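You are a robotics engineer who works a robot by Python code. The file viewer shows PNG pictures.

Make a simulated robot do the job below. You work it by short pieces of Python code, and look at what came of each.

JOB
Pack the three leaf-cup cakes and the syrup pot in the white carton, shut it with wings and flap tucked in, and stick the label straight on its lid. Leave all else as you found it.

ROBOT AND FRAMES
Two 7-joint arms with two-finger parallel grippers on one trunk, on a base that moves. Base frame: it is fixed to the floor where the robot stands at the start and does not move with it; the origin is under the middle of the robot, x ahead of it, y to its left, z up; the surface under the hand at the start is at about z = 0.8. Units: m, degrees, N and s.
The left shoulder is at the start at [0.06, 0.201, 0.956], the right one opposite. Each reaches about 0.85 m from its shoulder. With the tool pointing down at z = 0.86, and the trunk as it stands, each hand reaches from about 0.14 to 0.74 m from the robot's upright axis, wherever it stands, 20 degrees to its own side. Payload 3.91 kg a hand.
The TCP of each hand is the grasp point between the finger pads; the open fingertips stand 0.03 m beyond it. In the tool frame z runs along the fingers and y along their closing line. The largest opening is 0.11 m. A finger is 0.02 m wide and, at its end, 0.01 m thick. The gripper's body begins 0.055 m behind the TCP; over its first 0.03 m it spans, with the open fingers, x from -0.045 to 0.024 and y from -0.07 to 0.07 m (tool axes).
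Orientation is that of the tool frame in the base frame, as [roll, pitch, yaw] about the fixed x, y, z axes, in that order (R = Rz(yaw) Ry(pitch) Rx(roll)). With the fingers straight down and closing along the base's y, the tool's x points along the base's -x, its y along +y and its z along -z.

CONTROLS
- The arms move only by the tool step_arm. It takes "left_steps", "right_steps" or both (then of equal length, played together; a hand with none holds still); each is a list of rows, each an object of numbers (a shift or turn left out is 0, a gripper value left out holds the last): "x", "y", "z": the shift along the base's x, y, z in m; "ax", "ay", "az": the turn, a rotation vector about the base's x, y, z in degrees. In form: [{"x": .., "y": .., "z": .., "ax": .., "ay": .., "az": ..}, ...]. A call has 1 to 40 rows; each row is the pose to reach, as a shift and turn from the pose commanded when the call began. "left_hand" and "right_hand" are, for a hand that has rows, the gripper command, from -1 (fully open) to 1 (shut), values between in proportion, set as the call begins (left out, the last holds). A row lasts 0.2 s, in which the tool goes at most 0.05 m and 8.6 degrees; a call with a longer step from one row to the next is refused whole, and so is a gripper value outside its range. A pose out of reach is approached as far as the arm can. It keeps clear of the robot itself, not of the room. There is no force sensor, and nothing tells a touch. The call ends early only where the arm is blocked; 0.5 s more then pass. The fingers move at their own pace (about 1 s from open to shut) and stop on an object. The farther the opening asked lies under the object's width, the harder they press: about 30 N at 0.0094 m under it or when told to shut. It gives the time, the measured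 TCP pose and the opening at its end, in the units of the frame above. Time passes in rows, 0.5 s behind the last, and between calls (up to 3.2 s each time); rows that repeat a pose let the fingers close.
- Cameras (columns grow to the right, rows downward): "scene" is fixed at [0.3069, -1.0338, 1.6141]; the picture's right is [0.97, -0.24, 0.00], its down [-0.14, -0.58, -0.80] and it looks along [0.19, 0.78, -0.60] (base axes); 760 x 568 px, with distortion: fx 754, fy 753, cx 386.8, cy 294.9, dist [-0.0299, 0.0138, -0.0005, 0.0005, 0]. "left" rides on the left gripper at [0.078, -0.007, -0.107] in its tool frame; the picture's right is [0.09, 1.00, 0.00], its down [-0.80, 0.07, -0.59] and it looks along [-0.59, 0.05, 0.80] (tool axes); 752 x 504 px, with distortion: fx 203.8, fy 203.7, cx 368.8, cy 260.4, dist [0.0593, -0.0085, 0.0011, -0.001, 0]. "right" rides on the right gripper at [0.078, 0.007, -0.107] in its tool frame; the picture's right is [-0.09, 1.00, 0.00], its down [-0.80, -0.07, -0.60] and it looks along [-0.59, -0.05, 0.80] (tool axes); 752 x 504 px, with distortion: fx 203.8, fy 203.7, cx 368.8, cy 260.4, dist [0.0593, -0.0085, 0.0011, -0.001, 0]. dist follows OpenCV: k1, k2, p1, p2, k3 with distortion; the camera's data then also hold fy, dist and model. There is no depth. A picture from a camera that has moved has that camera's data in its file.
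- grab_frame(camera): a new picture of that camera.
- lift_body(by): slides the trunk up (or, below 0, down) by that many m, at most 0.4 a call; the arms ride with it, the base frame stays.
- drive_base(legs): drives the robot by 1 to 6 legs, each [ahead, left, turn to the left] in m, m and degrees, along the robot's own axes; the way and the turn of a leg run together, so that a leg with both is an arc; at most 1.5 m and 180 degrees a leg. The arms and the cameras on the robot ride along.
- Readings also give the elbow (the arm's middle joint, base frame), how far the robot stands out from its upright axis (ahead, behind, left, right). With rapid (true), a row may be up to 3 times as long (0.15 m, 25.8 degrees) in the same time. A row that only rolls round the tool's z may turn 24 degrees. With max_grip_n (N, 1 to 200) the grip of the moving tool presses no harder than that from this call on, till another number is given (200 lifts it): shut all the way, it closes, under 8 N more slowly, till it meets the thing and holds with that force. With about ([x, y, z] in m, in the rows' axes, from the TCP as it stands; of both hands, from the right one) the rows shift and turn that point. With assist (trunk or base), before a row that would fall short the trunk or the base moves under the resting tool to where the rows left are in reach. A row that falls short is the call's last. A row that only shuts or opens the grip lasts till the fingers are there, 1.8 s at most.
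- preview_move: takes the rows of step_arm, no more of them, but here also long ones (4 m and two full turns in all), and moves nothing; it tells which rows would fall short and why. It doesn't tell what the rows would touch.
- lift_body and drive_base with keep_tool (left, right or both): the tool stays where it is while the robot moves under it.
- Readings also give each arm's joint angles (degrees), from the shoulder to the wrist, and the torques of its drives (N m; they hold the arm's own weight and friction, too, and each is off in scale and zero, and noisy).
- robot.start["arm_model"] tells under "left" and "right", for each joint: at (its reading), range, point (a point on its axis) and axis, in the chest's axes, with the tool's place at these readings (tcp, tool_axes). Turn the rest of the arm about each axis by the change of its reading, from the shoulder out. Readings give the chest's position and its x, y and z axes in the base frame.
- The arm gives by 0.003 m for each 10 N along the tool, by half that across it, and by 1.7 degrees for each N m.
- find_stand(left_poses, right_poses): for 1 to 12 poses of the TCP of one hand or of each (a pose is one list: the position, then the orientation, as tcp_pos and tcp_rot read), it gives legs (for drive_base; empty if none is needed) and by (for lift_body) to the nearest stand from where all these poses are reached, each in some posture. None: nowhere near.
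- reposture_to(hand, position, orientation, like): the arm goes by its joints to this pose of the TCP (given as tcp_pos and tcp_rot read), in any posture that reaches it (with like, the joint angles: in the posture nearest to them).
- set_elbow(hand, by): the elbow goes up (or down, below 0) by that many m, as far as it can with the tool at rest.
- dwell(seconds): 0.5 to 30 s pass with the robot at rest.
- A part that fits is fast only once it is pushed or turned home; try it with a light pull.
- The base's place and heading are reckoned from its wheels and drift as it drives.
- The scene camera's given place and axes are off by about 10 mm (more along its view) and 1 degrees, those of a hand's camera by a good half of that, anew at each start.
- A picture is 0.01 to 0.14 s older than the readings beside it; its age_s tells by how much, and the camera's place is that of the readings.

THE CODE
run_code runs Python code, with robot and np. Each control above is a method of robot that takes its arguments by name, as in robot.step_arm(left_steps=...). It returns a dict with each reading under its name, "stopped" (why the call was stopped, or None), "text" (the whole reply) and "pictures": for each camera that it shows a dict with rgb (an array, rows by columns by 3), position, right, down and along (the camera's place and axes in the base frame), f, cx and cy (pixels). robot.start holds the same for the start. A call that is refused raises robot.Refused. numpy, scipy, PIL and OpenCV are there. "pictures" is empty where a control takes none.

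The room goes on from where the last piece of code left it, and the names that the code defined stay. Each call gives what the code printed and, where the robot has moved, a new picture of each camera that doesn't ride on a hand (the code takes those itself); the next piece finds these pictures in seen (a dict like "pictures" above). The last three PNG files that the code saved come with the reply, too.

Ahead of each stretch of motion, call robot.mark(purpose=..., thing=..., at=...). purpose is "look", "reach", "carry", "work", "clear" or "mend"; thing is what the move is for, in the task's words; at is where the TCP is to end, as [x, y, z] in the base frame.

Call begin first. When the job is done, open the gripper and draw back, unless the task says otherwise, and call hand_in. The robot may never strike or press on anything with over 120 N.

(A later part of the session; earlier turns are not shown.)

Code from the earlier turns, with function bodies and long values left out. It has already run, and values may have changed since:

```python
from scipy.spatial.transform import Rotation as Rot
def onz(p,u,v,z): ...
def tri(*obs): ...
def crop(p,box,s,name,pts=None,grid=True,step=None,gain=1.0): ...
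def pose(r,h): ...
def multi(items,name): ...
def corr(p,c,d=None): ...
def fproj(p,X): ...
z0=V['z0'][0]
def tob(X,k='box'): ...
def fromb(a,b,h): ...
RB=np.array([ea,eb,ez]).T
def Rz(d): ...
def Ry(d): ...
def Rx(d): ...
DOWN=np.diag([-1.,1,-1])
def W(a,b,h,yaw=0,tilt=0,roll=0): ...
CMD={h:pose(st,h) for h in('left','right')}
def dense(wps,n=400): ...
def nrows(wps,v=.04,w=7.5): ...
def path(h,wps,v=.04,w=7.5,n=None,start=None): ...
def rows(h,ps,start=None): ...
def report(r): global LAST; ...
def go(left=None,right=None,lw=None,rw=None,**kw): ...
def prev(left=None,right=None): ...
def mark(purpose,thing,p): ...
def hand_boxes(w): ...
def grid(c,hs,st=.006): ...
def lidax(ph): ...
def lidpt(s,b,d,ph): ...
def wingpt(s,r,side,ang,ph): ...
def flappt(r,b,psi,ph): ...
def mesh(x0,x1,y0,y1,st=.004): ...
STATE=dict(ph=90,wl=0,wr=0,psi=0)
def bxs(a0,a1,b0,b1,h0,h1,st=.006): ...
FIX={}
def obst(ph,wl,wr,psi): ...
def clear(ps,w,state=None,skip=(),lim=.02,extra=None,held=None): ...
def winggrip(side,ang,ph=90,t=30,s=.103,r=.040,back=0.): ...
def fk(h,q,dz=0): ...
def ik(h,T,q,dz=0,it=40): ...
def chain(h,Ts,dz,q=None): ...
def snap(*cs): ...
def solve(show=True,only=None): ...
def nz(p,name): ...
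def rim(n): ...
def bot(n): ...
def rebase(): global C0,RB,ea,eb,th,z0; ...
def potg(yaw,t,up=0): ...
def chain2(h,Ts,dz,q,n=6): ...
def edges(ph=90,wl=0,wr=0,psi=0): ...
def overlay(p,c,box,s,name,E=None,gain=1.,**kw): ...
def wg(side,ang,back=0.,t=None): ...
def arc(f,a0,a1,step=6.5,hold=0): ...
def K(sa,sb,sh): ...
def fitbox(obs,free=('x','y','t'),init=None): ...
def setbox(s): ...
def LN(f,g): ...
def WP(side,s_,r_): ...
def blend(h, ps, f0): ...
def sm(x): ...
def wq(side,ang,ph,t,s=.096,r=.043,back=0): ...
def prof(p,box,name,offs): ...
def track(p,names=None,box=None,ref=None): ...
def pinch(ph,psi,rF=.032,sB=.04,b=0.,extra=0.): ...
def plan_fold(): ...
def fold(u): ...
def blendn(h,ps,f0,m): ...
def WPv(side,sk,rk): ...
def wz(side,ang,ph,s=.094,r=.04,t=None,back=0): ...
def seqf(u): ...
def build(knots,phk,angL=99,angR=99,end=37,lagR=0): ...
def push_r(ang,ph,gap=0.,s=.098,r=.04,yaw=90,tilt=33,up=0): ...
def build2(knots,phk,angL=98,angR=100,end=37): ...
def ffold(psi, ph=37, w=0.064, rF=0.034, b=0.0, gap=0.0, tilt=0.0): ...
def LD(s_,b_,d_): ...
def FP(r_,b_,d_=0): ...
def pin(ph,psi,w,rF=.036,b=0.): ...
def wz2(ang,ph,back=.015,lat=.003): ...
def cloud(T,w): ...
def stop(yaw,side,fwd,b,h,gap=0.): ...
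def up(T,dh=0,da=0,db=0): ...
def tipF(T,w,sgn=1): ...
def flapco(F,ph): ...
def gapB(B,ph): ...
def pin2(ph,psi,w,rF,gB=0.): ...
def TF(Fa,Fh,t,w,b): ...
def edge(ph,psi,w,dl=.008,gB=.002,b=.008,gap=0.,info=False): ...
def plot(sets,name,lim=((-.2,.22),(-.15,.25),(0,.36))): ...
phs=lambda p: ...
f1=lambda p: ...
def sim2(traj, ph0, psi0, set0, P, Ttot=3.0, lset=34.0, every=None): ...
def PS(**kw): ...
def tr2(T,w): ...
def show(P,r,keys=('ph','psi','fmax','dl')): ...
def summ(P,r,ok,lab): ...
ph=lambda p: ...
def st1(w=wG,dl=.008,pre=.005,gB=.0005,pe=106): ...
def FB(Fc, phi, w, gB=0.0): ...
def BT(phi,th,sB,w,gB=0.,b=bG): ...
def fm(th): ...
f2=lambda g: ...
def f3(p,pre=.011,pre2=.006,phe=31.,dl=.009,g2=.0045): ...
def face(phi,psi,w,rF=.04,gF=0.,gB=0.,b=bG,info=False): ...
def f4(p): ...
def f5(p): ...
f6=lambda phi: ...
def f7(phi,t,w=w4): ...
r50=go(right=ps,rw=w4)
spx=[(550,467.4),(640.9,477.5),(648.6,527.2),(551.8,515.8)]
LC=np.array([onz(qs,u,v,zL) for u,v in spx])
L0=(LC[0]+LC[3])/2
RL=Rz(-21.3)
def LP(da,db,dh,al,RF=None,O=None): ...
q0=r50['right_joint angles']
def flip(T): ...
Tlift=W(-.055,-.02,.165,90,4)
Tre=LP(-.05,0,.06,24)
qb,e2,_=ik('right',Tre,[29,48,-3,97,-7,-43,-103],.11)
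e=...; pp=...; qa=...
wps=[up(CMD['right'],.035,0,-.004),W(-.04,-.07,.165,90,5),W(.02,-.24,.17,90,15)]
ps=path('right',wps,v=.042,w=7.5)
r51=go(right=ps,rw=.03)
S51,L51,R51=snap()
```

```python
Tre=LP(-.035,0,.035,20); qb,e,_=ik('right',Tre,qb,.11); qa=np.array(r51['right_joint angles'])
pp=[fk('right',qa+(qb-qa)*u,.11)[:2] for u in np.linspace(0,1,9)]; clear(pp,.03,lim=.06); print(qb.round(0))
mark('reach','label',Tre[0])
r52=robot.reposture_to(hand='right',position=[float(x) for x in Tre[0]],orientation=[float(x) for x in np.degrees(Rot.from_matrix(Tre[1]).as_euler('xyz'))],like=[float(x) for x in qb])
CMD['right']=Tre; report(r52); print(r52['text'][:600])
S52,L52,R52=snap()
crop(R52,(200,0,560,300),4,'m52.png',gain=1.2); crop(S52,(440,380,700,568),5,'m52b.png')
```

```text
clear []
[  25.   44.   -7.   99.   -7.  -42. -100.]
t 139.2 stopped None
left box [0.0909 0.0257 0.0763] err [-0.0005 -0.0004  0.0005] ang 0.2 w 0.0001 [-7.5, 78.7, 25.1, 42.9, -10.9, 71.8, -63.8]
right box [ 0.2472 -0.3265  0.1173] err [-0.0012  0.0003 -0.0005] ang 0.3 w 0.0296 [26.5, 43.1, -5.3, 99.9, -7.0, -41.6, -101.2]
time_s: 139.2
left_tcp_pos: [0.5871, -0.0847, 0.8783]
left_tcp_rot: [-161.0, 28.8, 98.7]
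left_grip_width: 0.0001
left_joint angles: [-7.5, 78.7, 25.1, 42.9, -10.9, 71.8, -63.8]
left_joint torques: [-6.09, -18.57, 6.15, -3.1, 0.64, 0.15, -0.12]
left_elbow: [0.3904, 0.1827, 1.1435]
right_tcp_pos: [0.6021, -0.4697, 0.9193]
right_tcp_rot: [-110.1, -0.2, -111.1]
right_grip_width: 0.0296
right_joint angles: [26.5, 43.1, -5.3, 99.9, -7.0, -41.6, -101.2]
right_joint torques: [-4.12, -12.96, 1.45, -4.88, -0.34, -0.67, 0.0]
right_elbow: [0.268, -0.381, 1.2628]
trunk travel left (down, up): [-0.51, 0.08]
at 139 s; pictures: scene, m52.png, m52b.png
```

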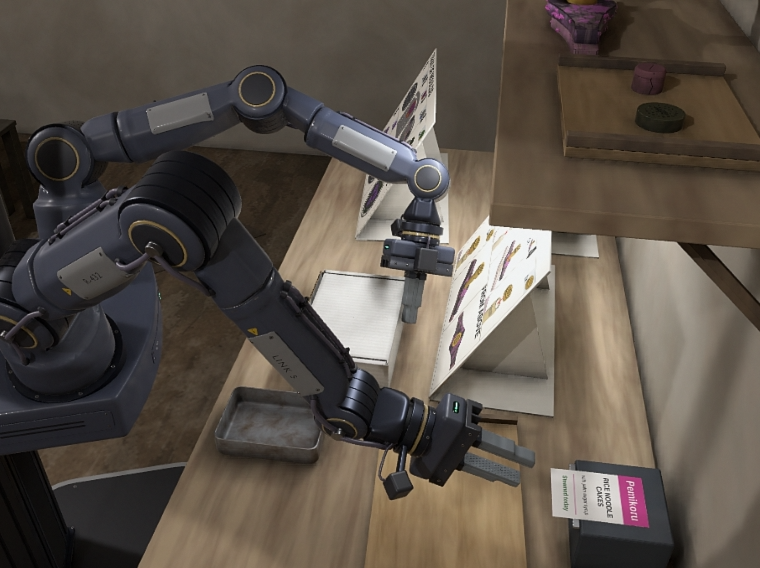

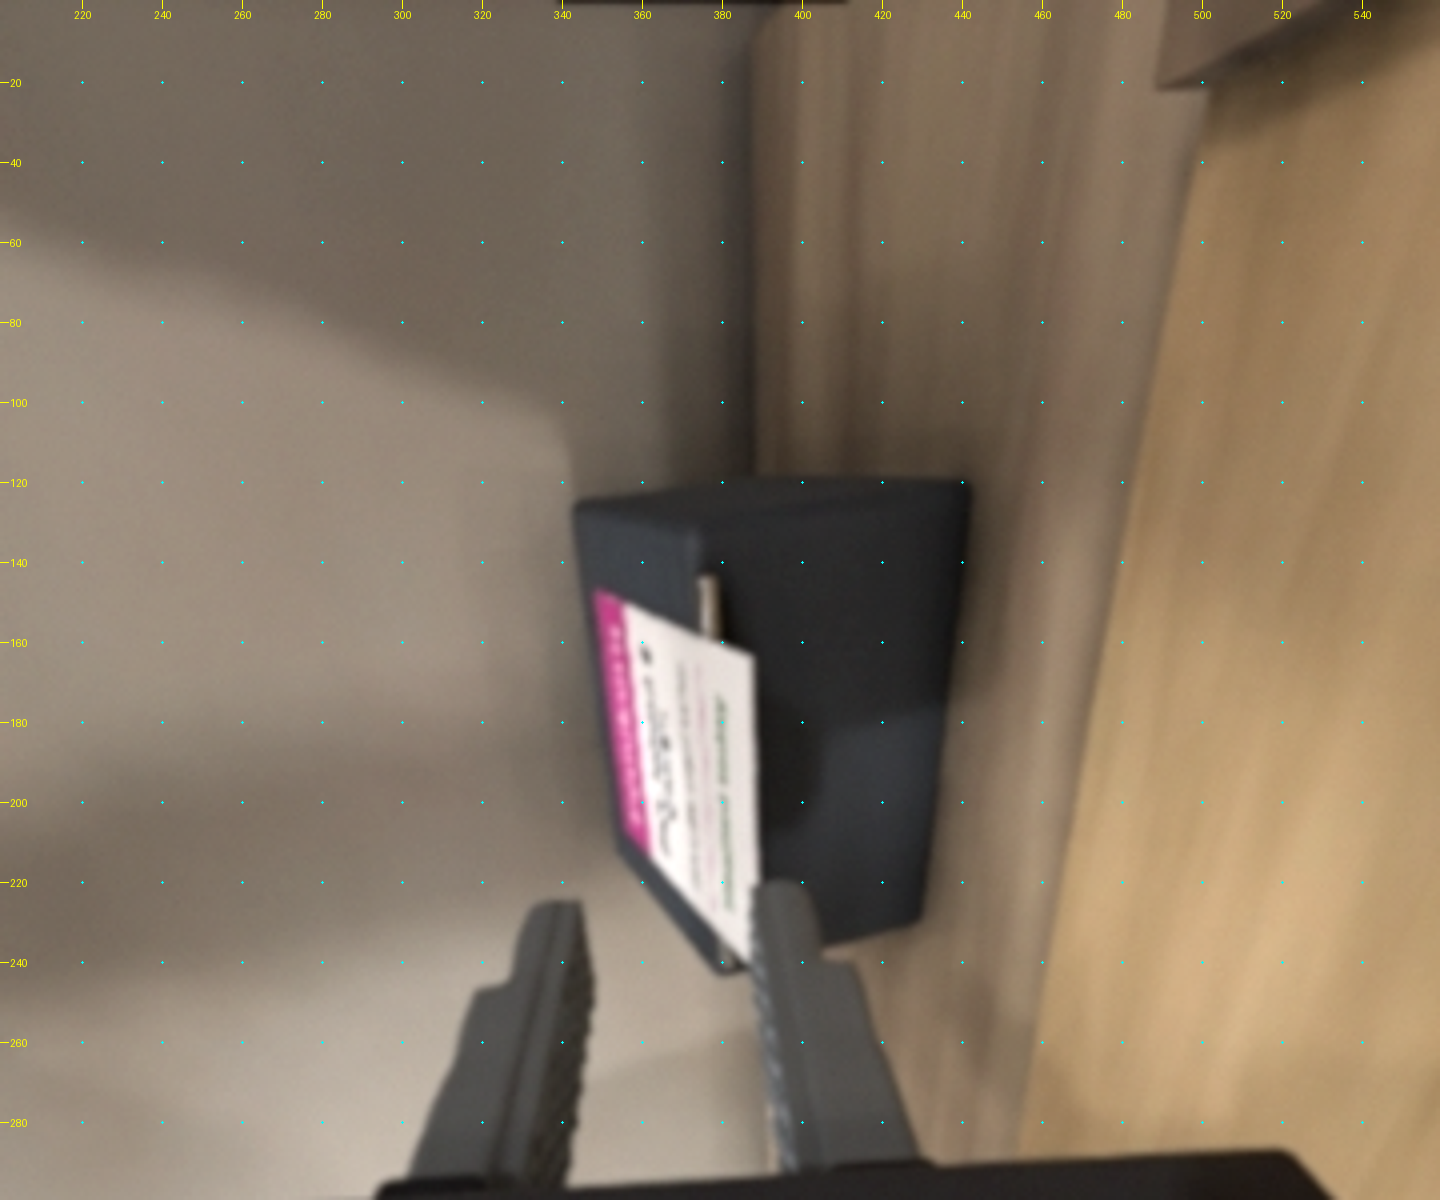

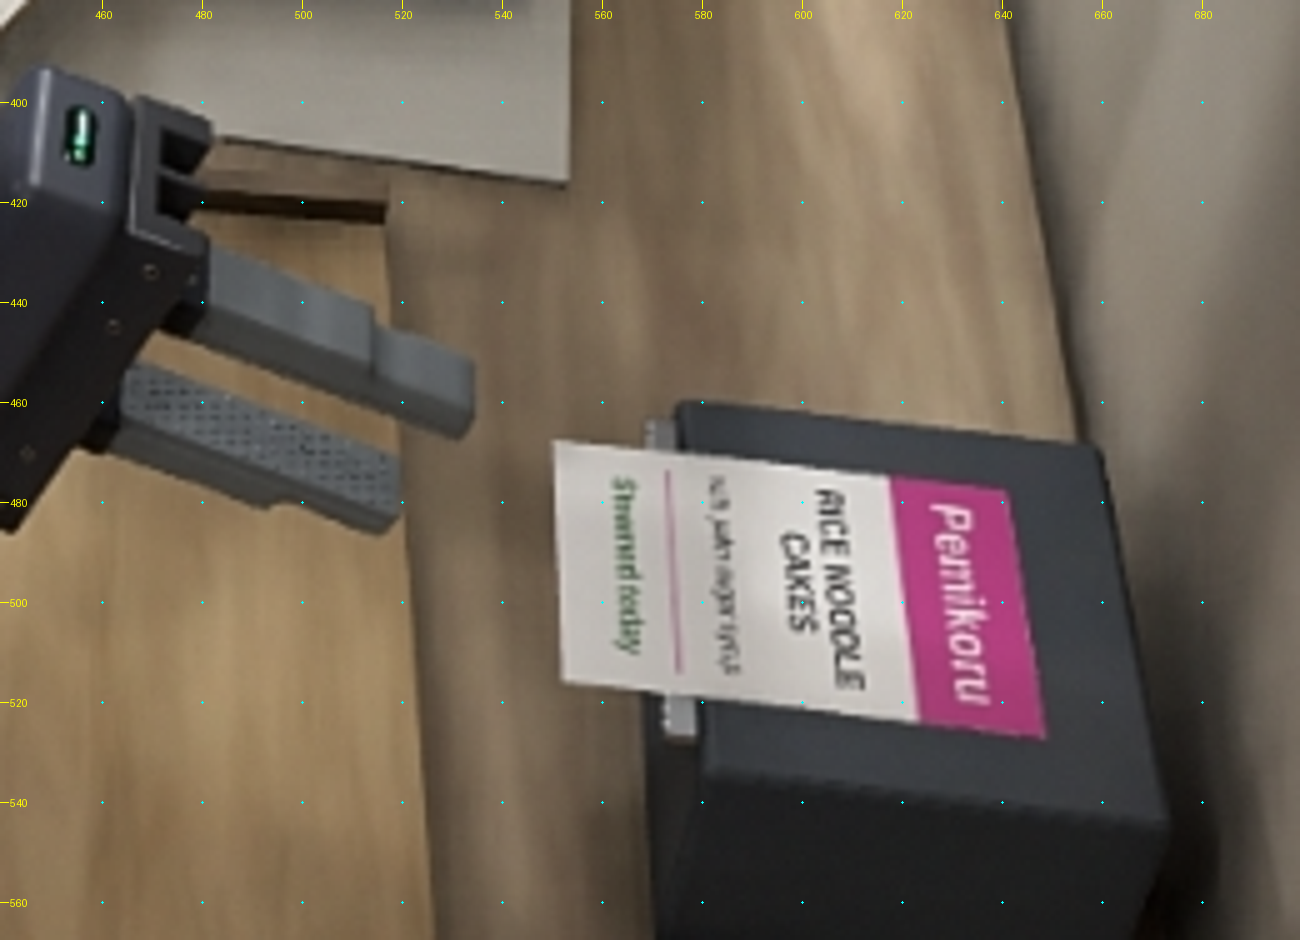

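```python
q52=corr(R52,'right'); qs=corr(S52,'scene')
for nm,a,b in[('nearR',spx[3],(387.7,163)),('farR',spx[2],(348,146.5)),('farL',spx[1],(355.5,206)),('nearL',spx[0],(389,243)),('lipR',(573,526.5),(378.5,143.5)),('dispR',(580.5,534),(373,133))]:
    X,e=tri((qs,*a),(q52,*b)); print(nm,(X-L0)@RL,e)
Tr=pose(r52,'right')
pts=np.array([Tr[0]+Tr[1]@[x,y,.03] for x in(-.01,.01) for y in(-.0248,-.0148,.0148,.0248)])
multi([(S52,(490,430,560,500),10,fproj(qs,pts)),(R52,(320,135,410,255),8,np.vstack([fproj(q52,pts),fproj(q52,LC)]))],'m52c.png')
```

```text
nearR [ 0.     -0.038   0.0001] [0.0003, 0.0003]
farR [ 0.1139 -0.0385  0.001 ] [0.0004, 0.0004]
farL [0.1138 0.0368 0.0019] [0.0001, 0.0001]
nearL [-0.0002  0.0373  0.0014] [0.0002, 0.0002]
lipR [ 0.025  -0.0485 -0.0027] [0.0002, 0.0002]
dispR [ 0.0336 -0.0567 -0.0024] [0.001, 0.001]
at 139 s; pictures: m52c.png
```

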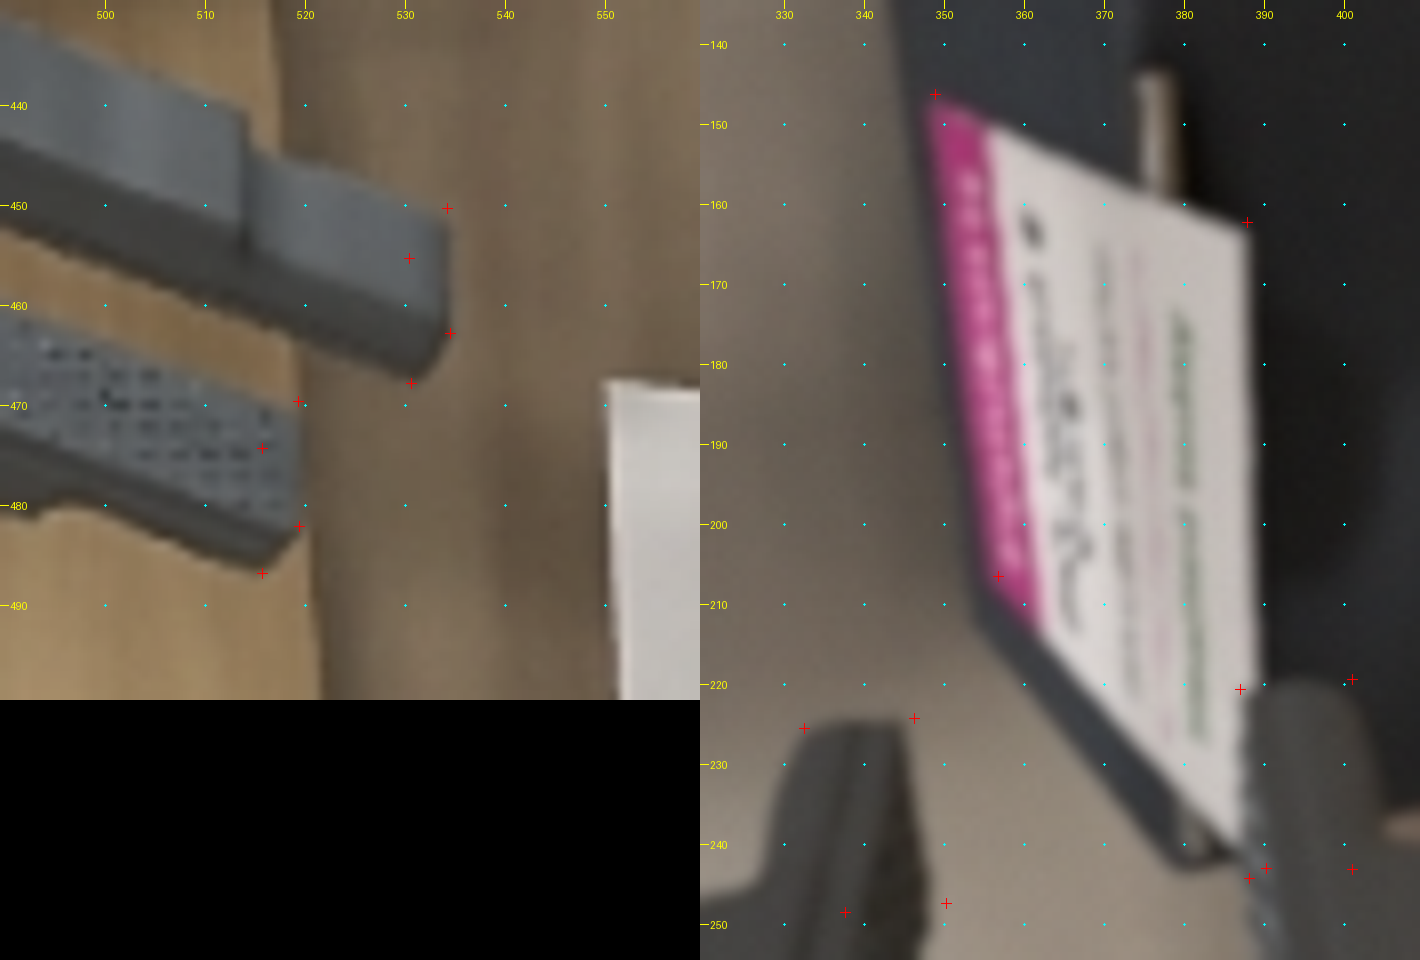

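```python
L0=L0+RL@[0,-.0003,.0007]
Tg=LP(.0175,0,.001,10)
ps=path('right',[LP(-.017,0,.008,13),LP(0,0,.003,10.5),Tg],v=.016,w=4)
clear(ps,.03,lim=.025); prev(right=ps)
mark('reach','label',Tg[0])
r53=go(right=ps)
S53,L53,R53=snap()
Tr=pose(r53,'right'); print('tip in label frame',(Tr[0]+Tr[1][:,2]*.03-L0)@RL)
multi([(S53,(470,430,680,568),4),(R53,(300,120,440,300),5)],'m53.png')
```

```text
clear [((0.0101, 6), ('body', 'tray')), ((0.0151, 6), ('tip', 'disp')), ((0.0203, 6), ('body', 'table'))]
every row is in reach
t 141.0 stopped None
left box [0.091  0.0257 0.0762] err [-0.0005 -0.0004  0.0004] ang 0.4 w 0.0001 [-7.5, 78.7, 25.1, 43.0, -10.9, 71.7, -63.8]
right box [ 0.3004 -0.3262  0.0781] err [ 0.0008  0.0005 -0.0013] ang 0.5 w 0.0296 [29.1, 57.2, -4.6, 85.7, -11.0, -51.4, -98.2]
tip in label frame [ 0.0183  0.0007 -0.0005]
at 141 s; pictures: scene, m53.png
```

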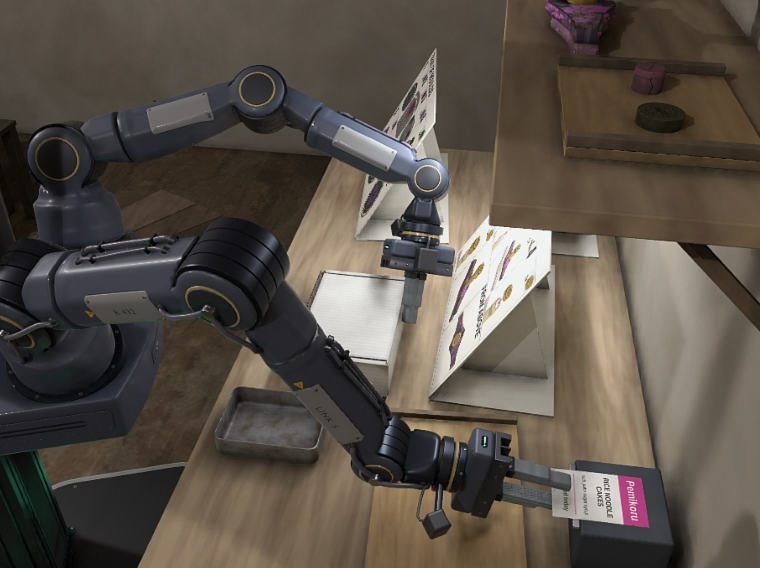

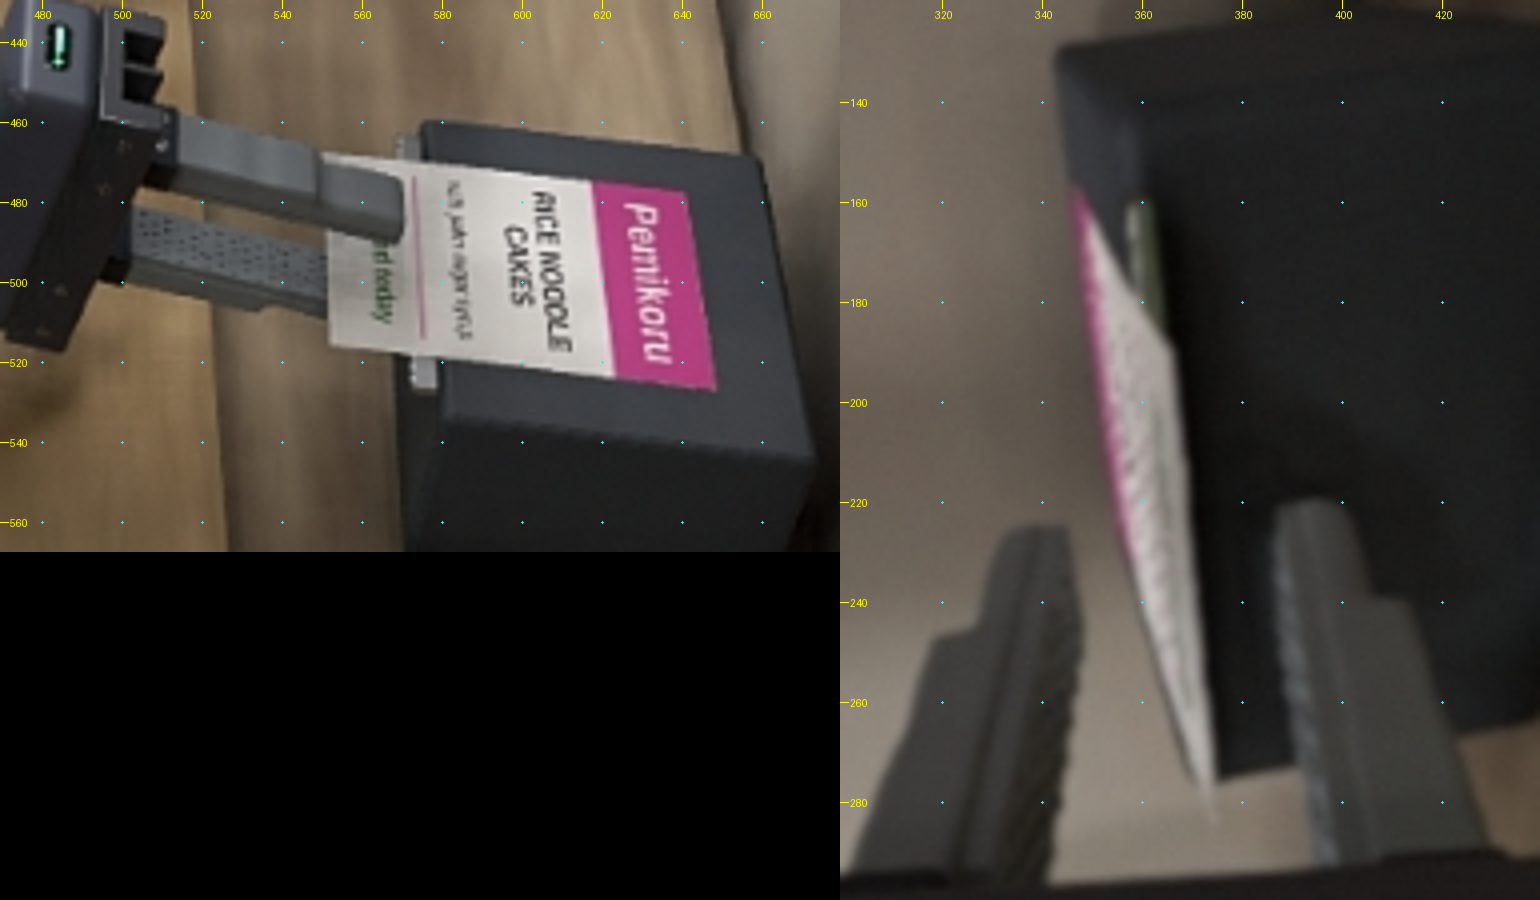

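```python
Th=LP(.0175,0,.003,10)
ps=[Th]*5+path('right',[LP(.0185,0,.016,12),LP(.021,0,.03,15)],v=.012,w=4,start=Th)
mark('work','label',ps[-1][0])
r54=go(right=ps,rw=0.)
S54,L54,R54=snap()
print(r53['right_joint torques'],r54['right_joint torques'])
multi([(S54,(470,420,690,568),4),(R54,(300,120,440,300),5)],'m54.png')
```

```text
t 143.3 stopped None
left box [0.091  0.0257 0.0762] err [-0.0005 -0.0004  0.0004] ang 0.4 w 0.0001 [-7.5, 78.7, 25.1, 42.9, -10.9, 71.8, -63.8]
right box [ 0.304  -0.3266  0.1105] err [ 0.0004  0.0001 -0.0005] ang 0.2 w 0.0003 [26.8, 51.1, -5.3, 87.1, -8.8, -42.0, -98.6]
[-5.01, -14.28, 1.43, -5.06, -0.29, -0.8, 0.03] [-5.0, -14.05, 1.46, -5.75, -0.3, -0.73, 0.04]
at 143 s; pictures: scene, m54.png
```

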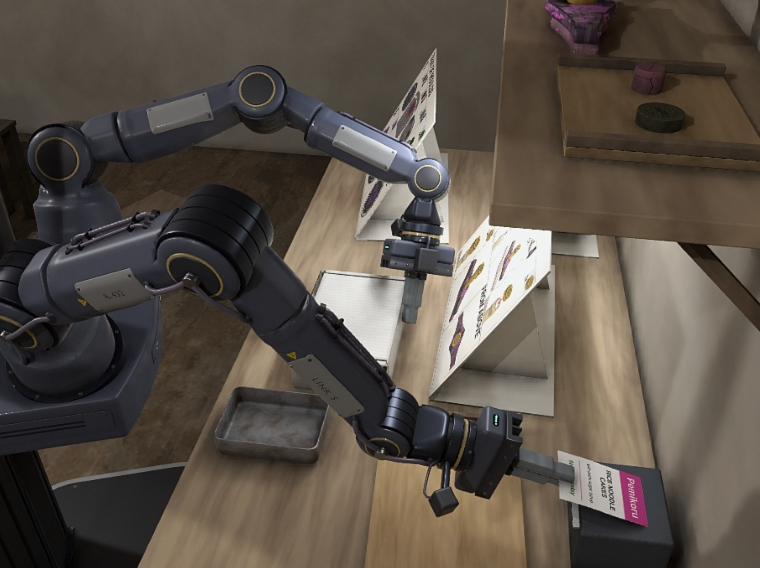

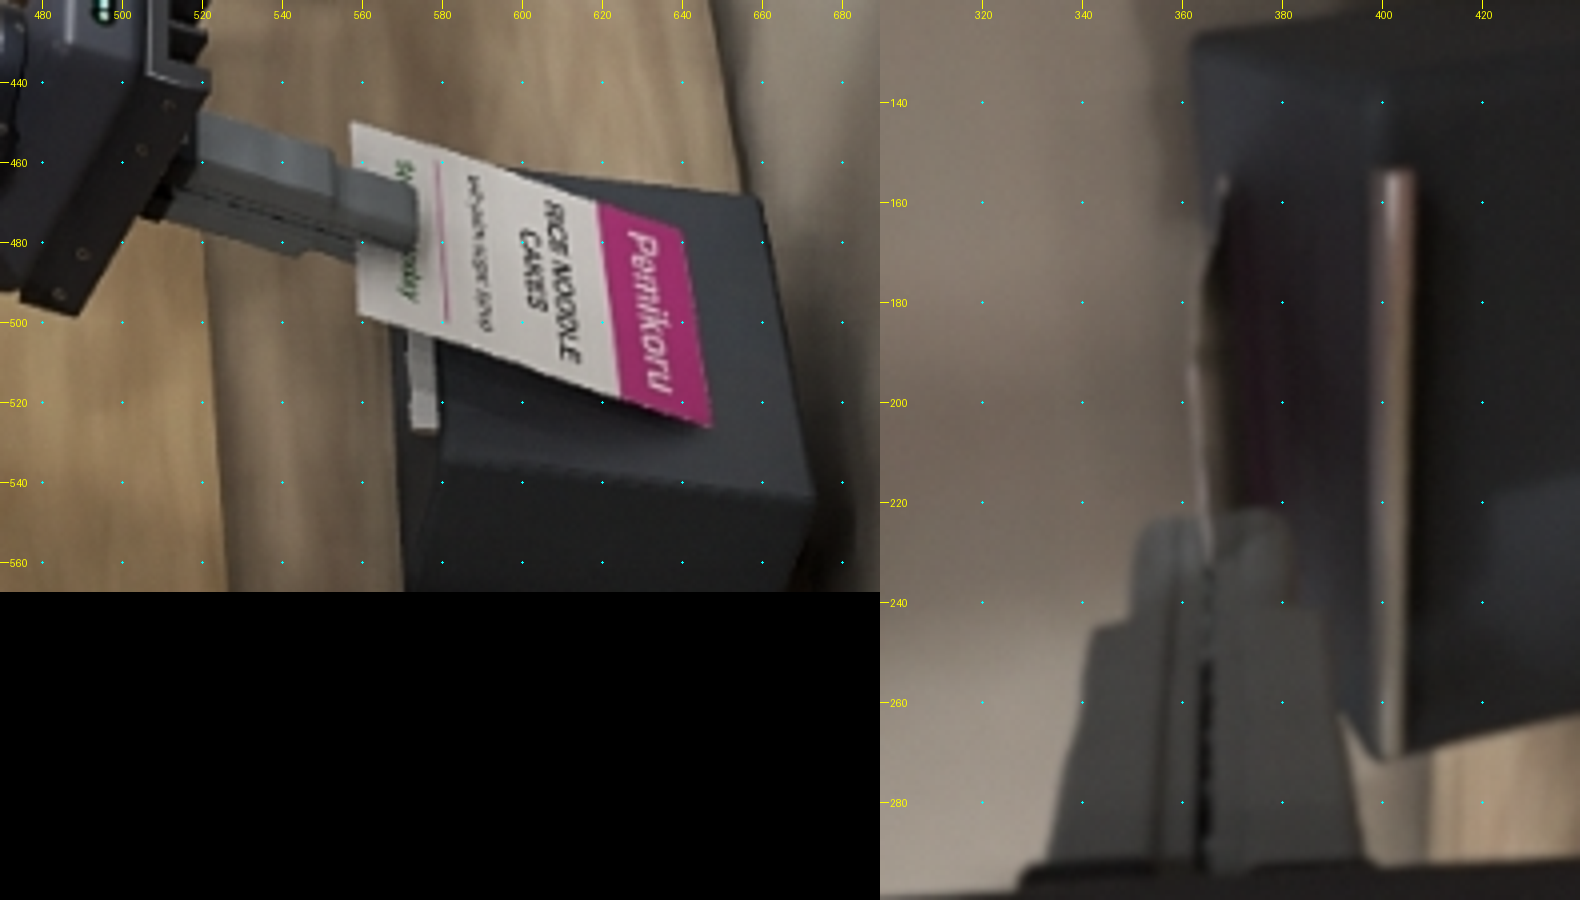

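```python
def PL(a,b,h,al,dy=0.): return LP(0,0,0,al,RB@Rz(dy),fromb(a,b,h))
wr=[LP(.012,0,.06,15),LP(-.06,.02,.09,16),PL(.10,-.235,.17,18),PL(.02,-.13,.17,18),PL(-.03,-.03,.158,16),PL(-.04,0,.145,15)]
pr=path('right',wr,v=.042,w=7)
Tl0=CMD['left']
wl=[up(Tl0,.04,.003,.012),(fromb(.075,.05,.17),stop(-40,20,0,0,0)[1]),W(.04,.012,.195,-8,0)]
pl=path('left',wl,v=.03,w=7); print(len(pr),len(pl))
pl=pl+[pl[-1]]*(len(pr)-len(pl))
held=[('label',[0,.012,.075],[.04,.014,.05])]
clear(pr[2:],0.,held=held,lim=.04); clear(pl[1:],0.,lim=.025)
for i in range(len(pr)//2,len(pr),2): clear([pr[i]],0,held=held,skip=tuple(FIX)+('lid','flap','wl','wr'),extra={'lh':cloud(pl[i],0)},lim=.06)
q=np.array(r54['right_joint angles'])
for T in pr: q,e,_=ik('right',T,q,.11,it=14); print(q.round(0),round(e,4),end=' ; ')
print(); ql=chain2('left',[('hover',pl[-1]),('press',W(.04,0,.10,-8,0)),('press2',W(-.045,0,.10,-8,0))],.11,r54['left_joint angles'])
prev(left=pl,right=pr)
```

```text
16 13
clear [((0.0259, 13), ('label', 'lid')), ((0.0371, 13), ('label', 'walls')), ((0.0373, 0), ('label', 'disp'))]
clear [((0.0186, 0), ('tip', 'walls')), ((0.0189, 0), ('tip', 'lid'))]
clear []
clear []
clear [((0.0308, 0), ('label', 'lh')), ((0.0539, 0), ('body', 'lh'))]
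clear [((0.0307, 0), ('label', 'lh')), ((0.058, 0), ('body', 'lh'))]
[ 26.  49.  -6.  88.  -8. -40. -99.] 0.0 ; [  24.   43.   -7.   95.   -7.  -41. -100.] 0.0 ; [  21.   38.   -8.  103.   -4.  -44. -101.] 0.0 ; [  19.   34.   -9.  112.   -2.  -48. -103.] 0.0 ; [  16.   32.   -9.  120.    1.  -52. -105.] 0.0 ; [  13.   29.   -9.  127.    4.  -57. -106.] 0.0 ; [  10.   28.   -9.  133.    9.  -62. -108.] 0.0 ; [   4.   29.   -7.  138.   16.  -67. -109.] 0.0 ; [  -2.   31.   -5.  141.   25.  -73. -110.] 0.0 ; [  -9.   35.   -1.  143.   34.  -78. -110.] 0.0 ; [ -16.   38.    2.  142.   44.  -81. -109.] 0.0 ; [ -24.   43.    4.  140.   53.  -85. -109.] 0.0 ; [ -31.   48.    5.  136.   60.  -87. -108.] 0.0 ; [ -37.   53.    5.  131.   66.  -87. -107.] 0.0 ; [ -41.   57.    4.  127.   69.  -87. -106.] 0.0 ; [ -44.   58.    2.  126.   70.  -86. -106.] 0.0 ; 
   left hover e0.000 [-34  59  -2  58 -16  74   9] margin 40 elbow [-0.25  0.1   0.48]
   left press e0.000 [-33  66  -3  63 -16  62  11] margin 41 elbow [-0.22  0.09  0.45]
   left press2 e0.000 [-36  55  -4  87 -17  51  16] margin 52 elbow [-0.27  0.1   0.5 ]
every row is in reach
at 143 s; pictures: scene
```

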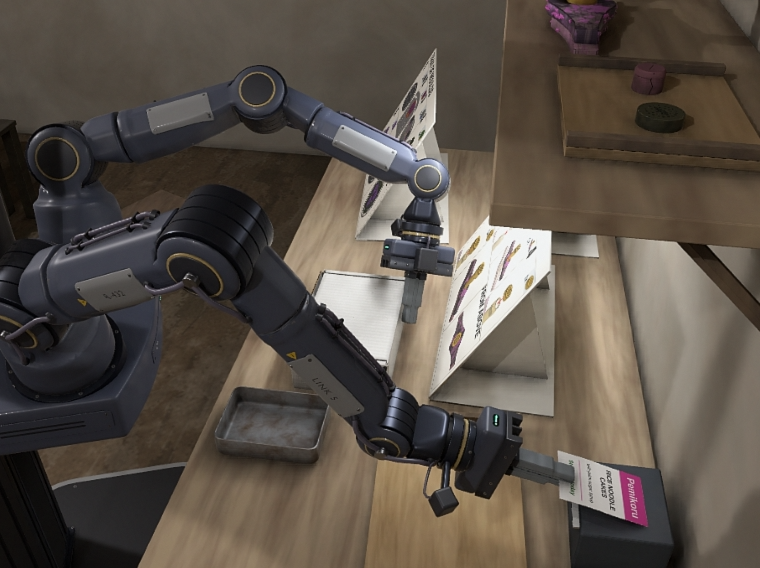

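```python
def LT(a,b,h,yaw=-15,side=10,fwd=0):
    Rb=Ry(-fwd)@Rx(-side)@Rz(yaw)@DOWN
    return fromb(*(np.array([a,b,h])-Rb@[0,0,.03])),RB@Rb
wl=[up(Tl0,.04,.003,.012),(fromb(.075,.05,.17),stop(-40,22,0,0,0)[1]),LT(.038,.005,.16)]
pl=path('left',wl,v=.03,w=7); pl=pl+[pl[-1]]*(len(pr)-len(pl))
clear(pl[1:],0.,lim=.025); clear([pr[-1]],0,held=held,skip=tuple(FIX)+('lid','flap','wl','wr'),extra={'lh':cloud(pl[-1],0)},lim=.06)
prev(left=pl,right=pr)
mark('carry','label',pr[-1][0])
r55=go(left=pl,right=pr)
print(tob(np.array(r55['left_elbow'])),tob(np.array(r55['right_elbow'])))
S55,L55,R55=snap()
crop(S55,(230,220,450,410),6,'m55.png'); multi([(L55,(180,0,560,300),3),(R55,(280,60,480,300),3)],'m55b.png')
```

```text
clear [((0.02, 0), ('tip', 'walls')), ((0.0203, 0), ('tip', 'lid'))]
clear [((0.0288, 0), ('label', 'lh')), ((0.056, 0), ('body', 'lh'))]
every row is in reach
t 147.1 stopped None
left box [0.0385 0.0116 0.1899] err [0.0005 0.0014 0.0004] ang 0.4 w 0.0001 [-25.4, 57.0, 8.7, 61.6, -15.3, 71.2, 0.7]
right box [-0.0678  0.0013  0.1518] err [ 0.0012  0.0013 -0.0009] ang 0.4 w 0.0003 [-29.8, 60.2, 17.3, 125.9, 64.3, -98.7, -110.7]
[-0.2488  0.1458  0.48  ] [-0.1485 -0.109   0.4708]
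at 147 s; pictures: scene, m55.png, m55b.png
```

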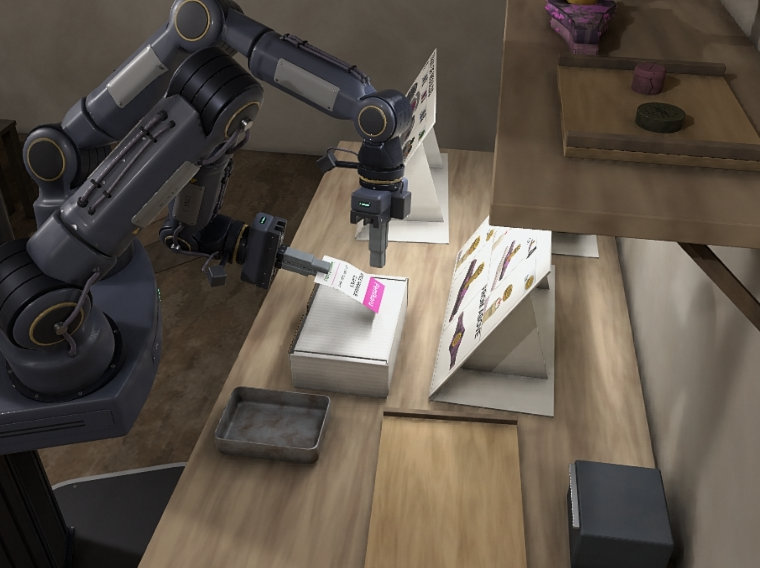

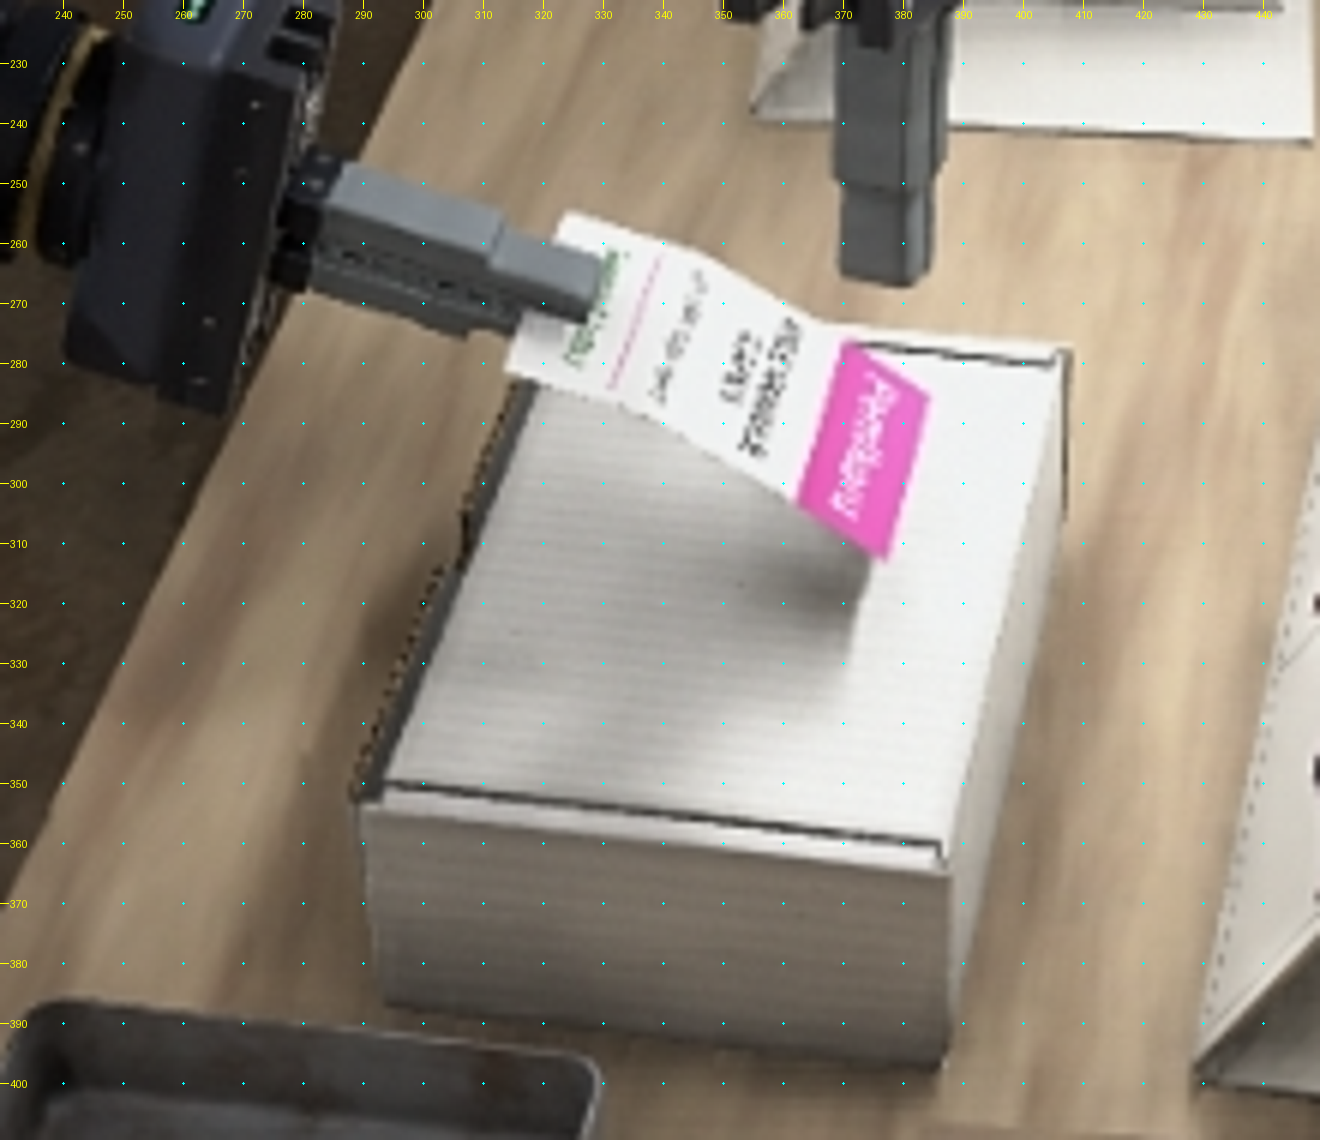

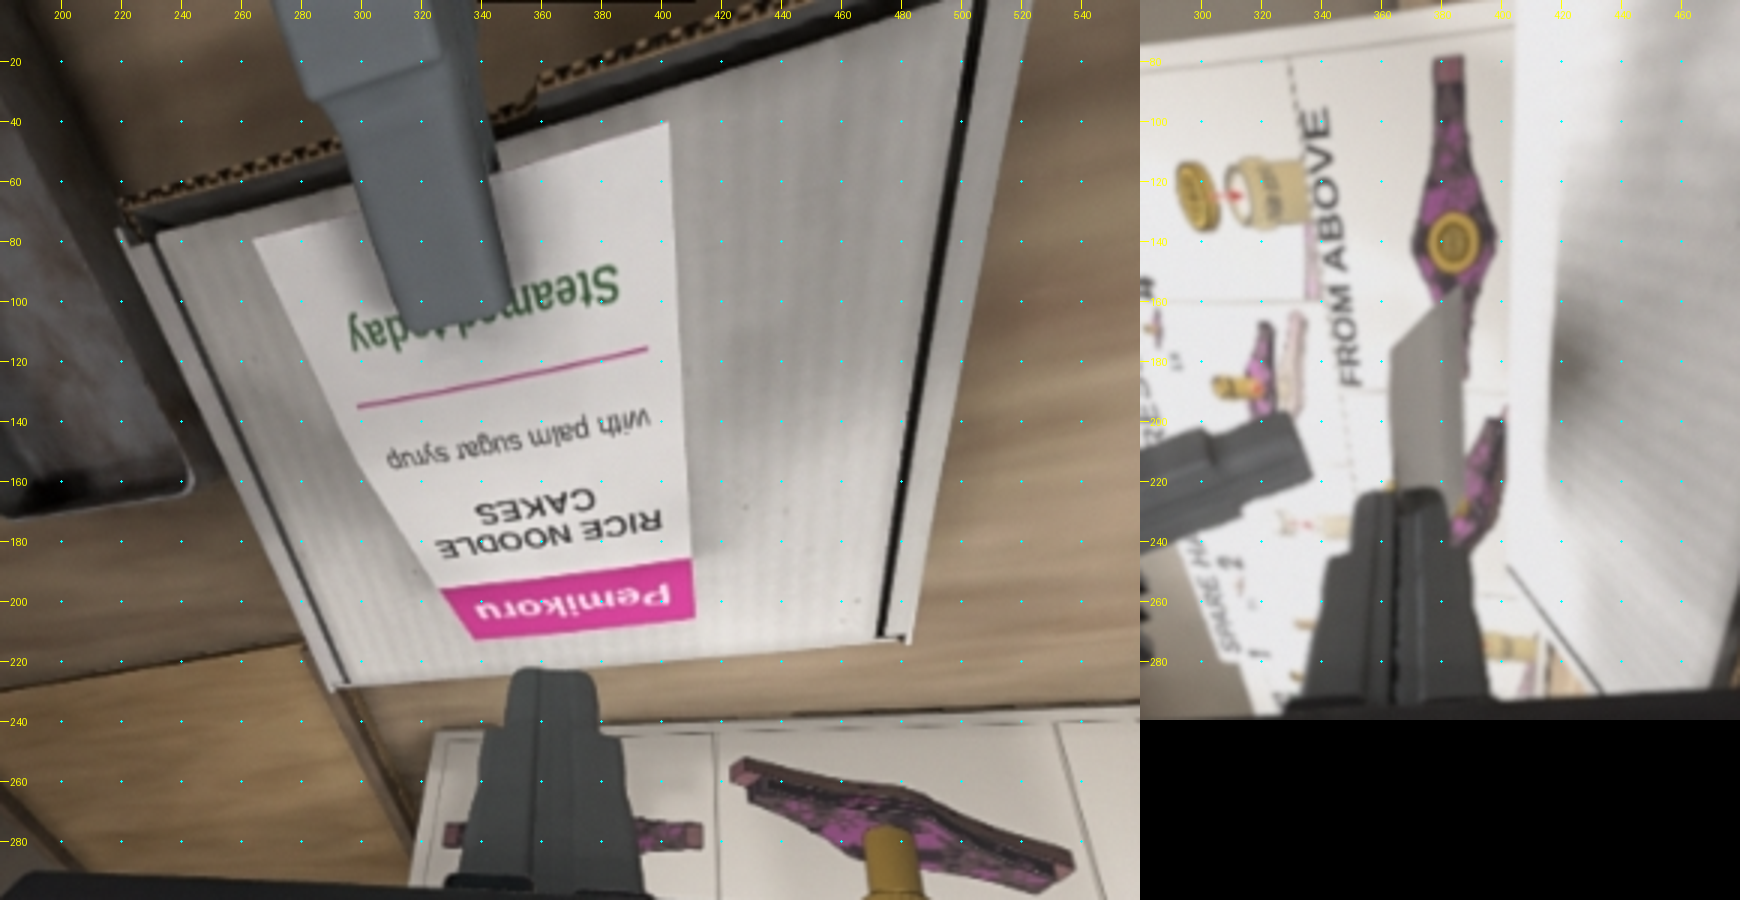

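```python
multi([(L55,(205,55,285,125),8),(L55,(275,180,355,240),8)],'a.png')
multi([(L55,(380,25,430,65),8),(L55,(390,175,500,225),8)],'b.png')
multi([(S55,(280,335,310,395),10),(S55,(360,265,415,320),10),(S55,(370,345,400,405),10)],'c.png')
```

```text
at 147 s; pictures: a.png, b.png, c.png
```

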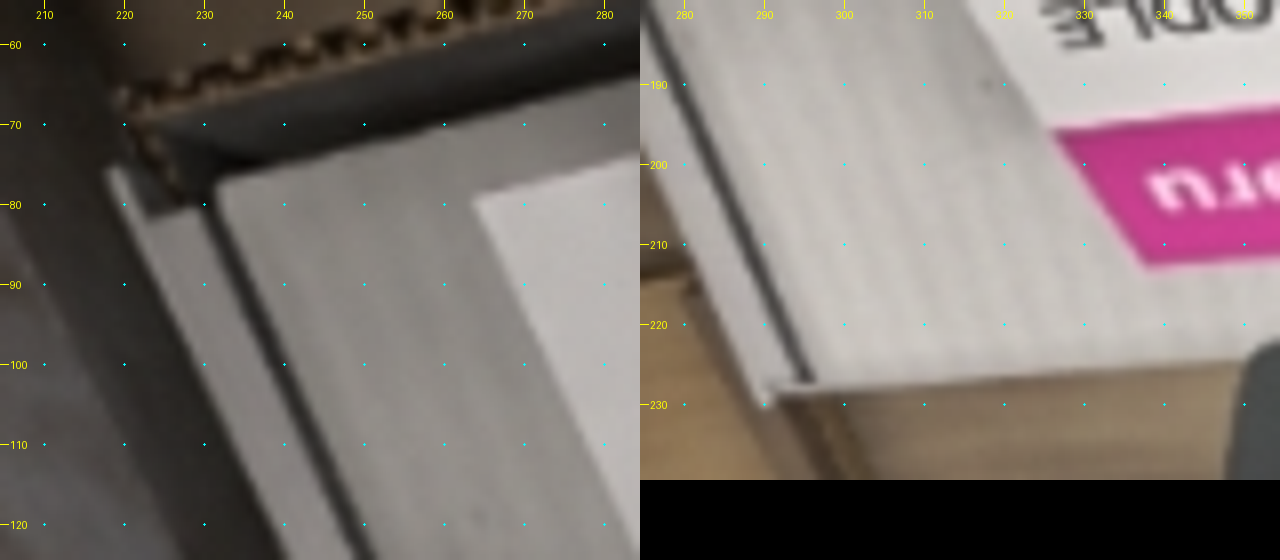

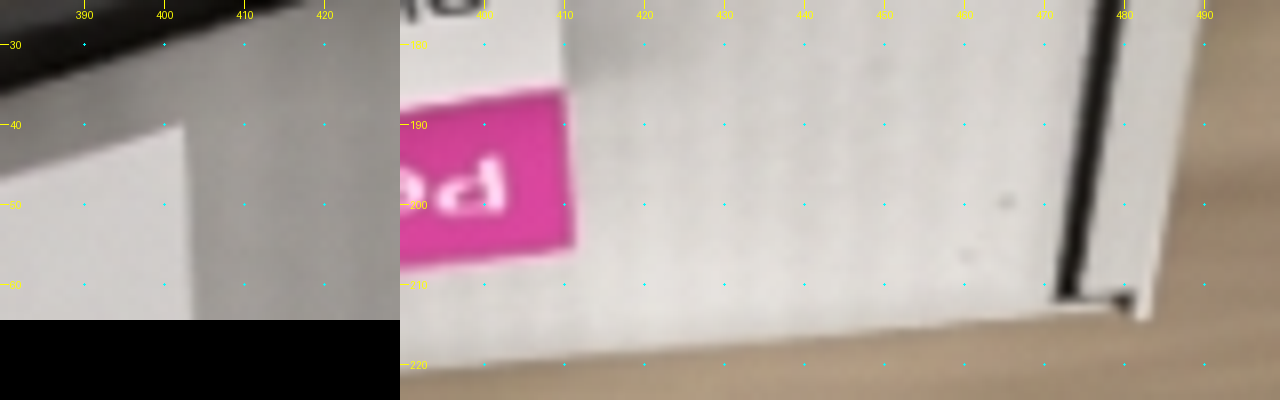

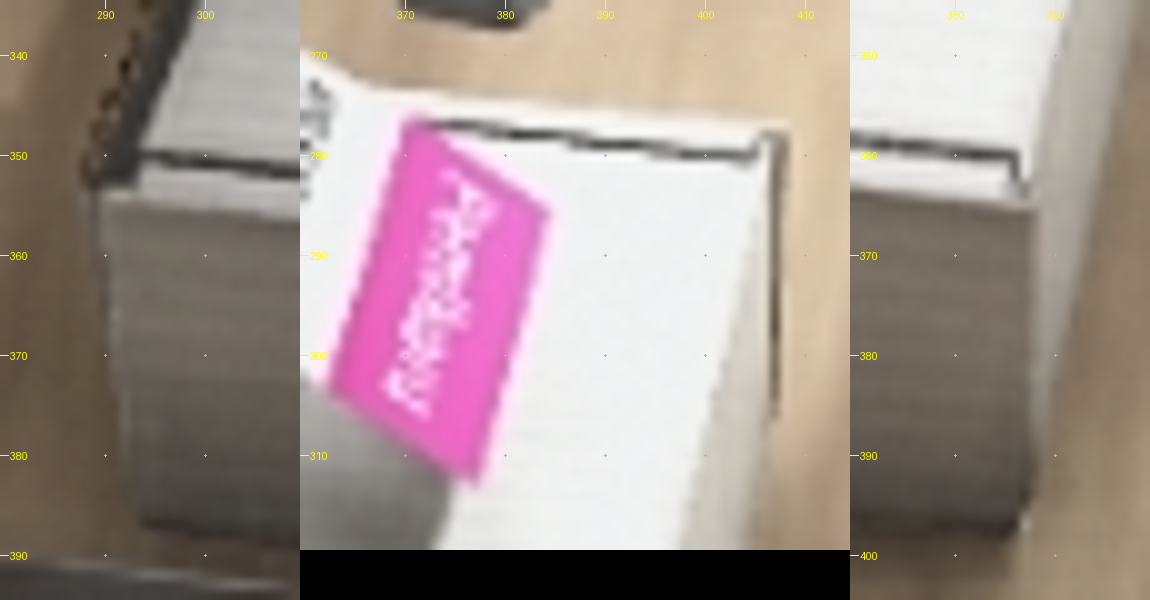

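```python
qs=corr(S55,'scene'); ql_=corr(L55,'left'); qr=corr(R55,'right')
Pn={}
for nm,a,b in[('lab farL',(384.6,285.5),(411.3,205.3)),('lab farR',(377.3,313.3),(337.7,212.8)),('lab nearL',(323.8,254.5),(402.4,39.8)),('lab nearR',(313.6,281.3),(263.5,79.2)),
 ('pinkL',(370,276.2),(410,185.4)),('pinkR',(362.3,303),(326,195.8)),
 ('lid FR',(293.3,349.3),(231.6,77.5)),('lid BR',(386,359.5),(296.3,227)),('lid BL',(404.6,281),(471.5,211.5)),('side FR',(289.5,353.8),(217.6,75.8)),('side BR',(387.8,365.3),(289.5,230.7)),('side BL',(408,277),(483.2,214.5)),('wall FR',(287.7,351),(219,66))]:
    X,e=tri((qs,*a),(ql_,*b)); Pn[nm]=tob(X); print(nm,tob(X),e)
hd=lambda A,B:np.degrees(np.arctan2((B-A)[1],(B-A)[0]))
print('label long',hd(Pn['lab nearL'],Pn['lab farL']),hd(Pn['lab nearR'],Pn['lab farR']),'cross',hd(Pn['lab farR'],Pn['lab farL'])-90,hd(Pn['lab nearR'],Pn['lab nearL'])-90)
print('lid',hd(Pn['lid FR'],Pn['lid BR']),hd(Pn['lid BR'],Pn['lid BL'])-90,hd(Pn['side BR'],Pn['side BL'])-90,hd(Pn['side FR'],Pn['side BR']))
for u,v in[(232,77.3),(400,30),(470,9.5),(300,44),(440,0),(222,66.5)]: print((u,v),tob(onz(ql_,u,v,z0+.070)))
```

```text
lab farL [0.0451 0.0416 0.0972] [0.0006, 0.0006]
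lab farR [ 0.0451 -0.0348  0.0973] [0.0006, 0.0006]
lab nearL [-0.0559  0.0421  0.1476] [0.0008, 0.0008]
lab nearR [-0.0556 -0.0345  0.1474] [0.0012, 0.0012]
pinkL [0.0209 0.0417 0.1133] [0.0003, 0.0003]
pinkR [ 0.0211 -0.0343  0.1142] [0.0008, 0.0008]
lid FR [-0.0738 -0.1078  0.0683] [0.0007, 0.0007]
lid BR [ 0.0707 -0.1091  0.0687] [0.0004, 0.0004]
lid BL [0.0715 0.1033 0.0668] [0.0002, 0.0002]
side FR [-0.0767 -0.1197  0.0689] [0.0007, 0.0007]
side BR [ 0.0754 -0.1214  0.0684] [0.0003, 0.0003]
side BL [0.0759 0.1149 0.0677] [0.0003, 0.0003]
wall FR [-0.0814 -0.1139  0.0691] [0.0011, 0.0011]
label long -0.24082148701398567 -0.20931242318590287 cross 0.03184575832173664 0.2326930092373658
lid -0.49497963970411935 -0.19948095526955 -0.11696769534609075 -0.619453926877673
(232, 77.3) [-0.0743 -0.1064  0.07  ]
(400, 30) [-0.0734  0.0383  0.07  ]
(470, 9.5) [-0.0723  0.0836  0.07  ]
(300, 44) [-0.0816 -0.0378  0.07  ]
(440, 0) [-0.0805  0.0647  0.07  ]
(222, 66.5) [-0.0817 -0.1111  0.07  ]
at 147 s; pictures: none, as the robot has not moved
```

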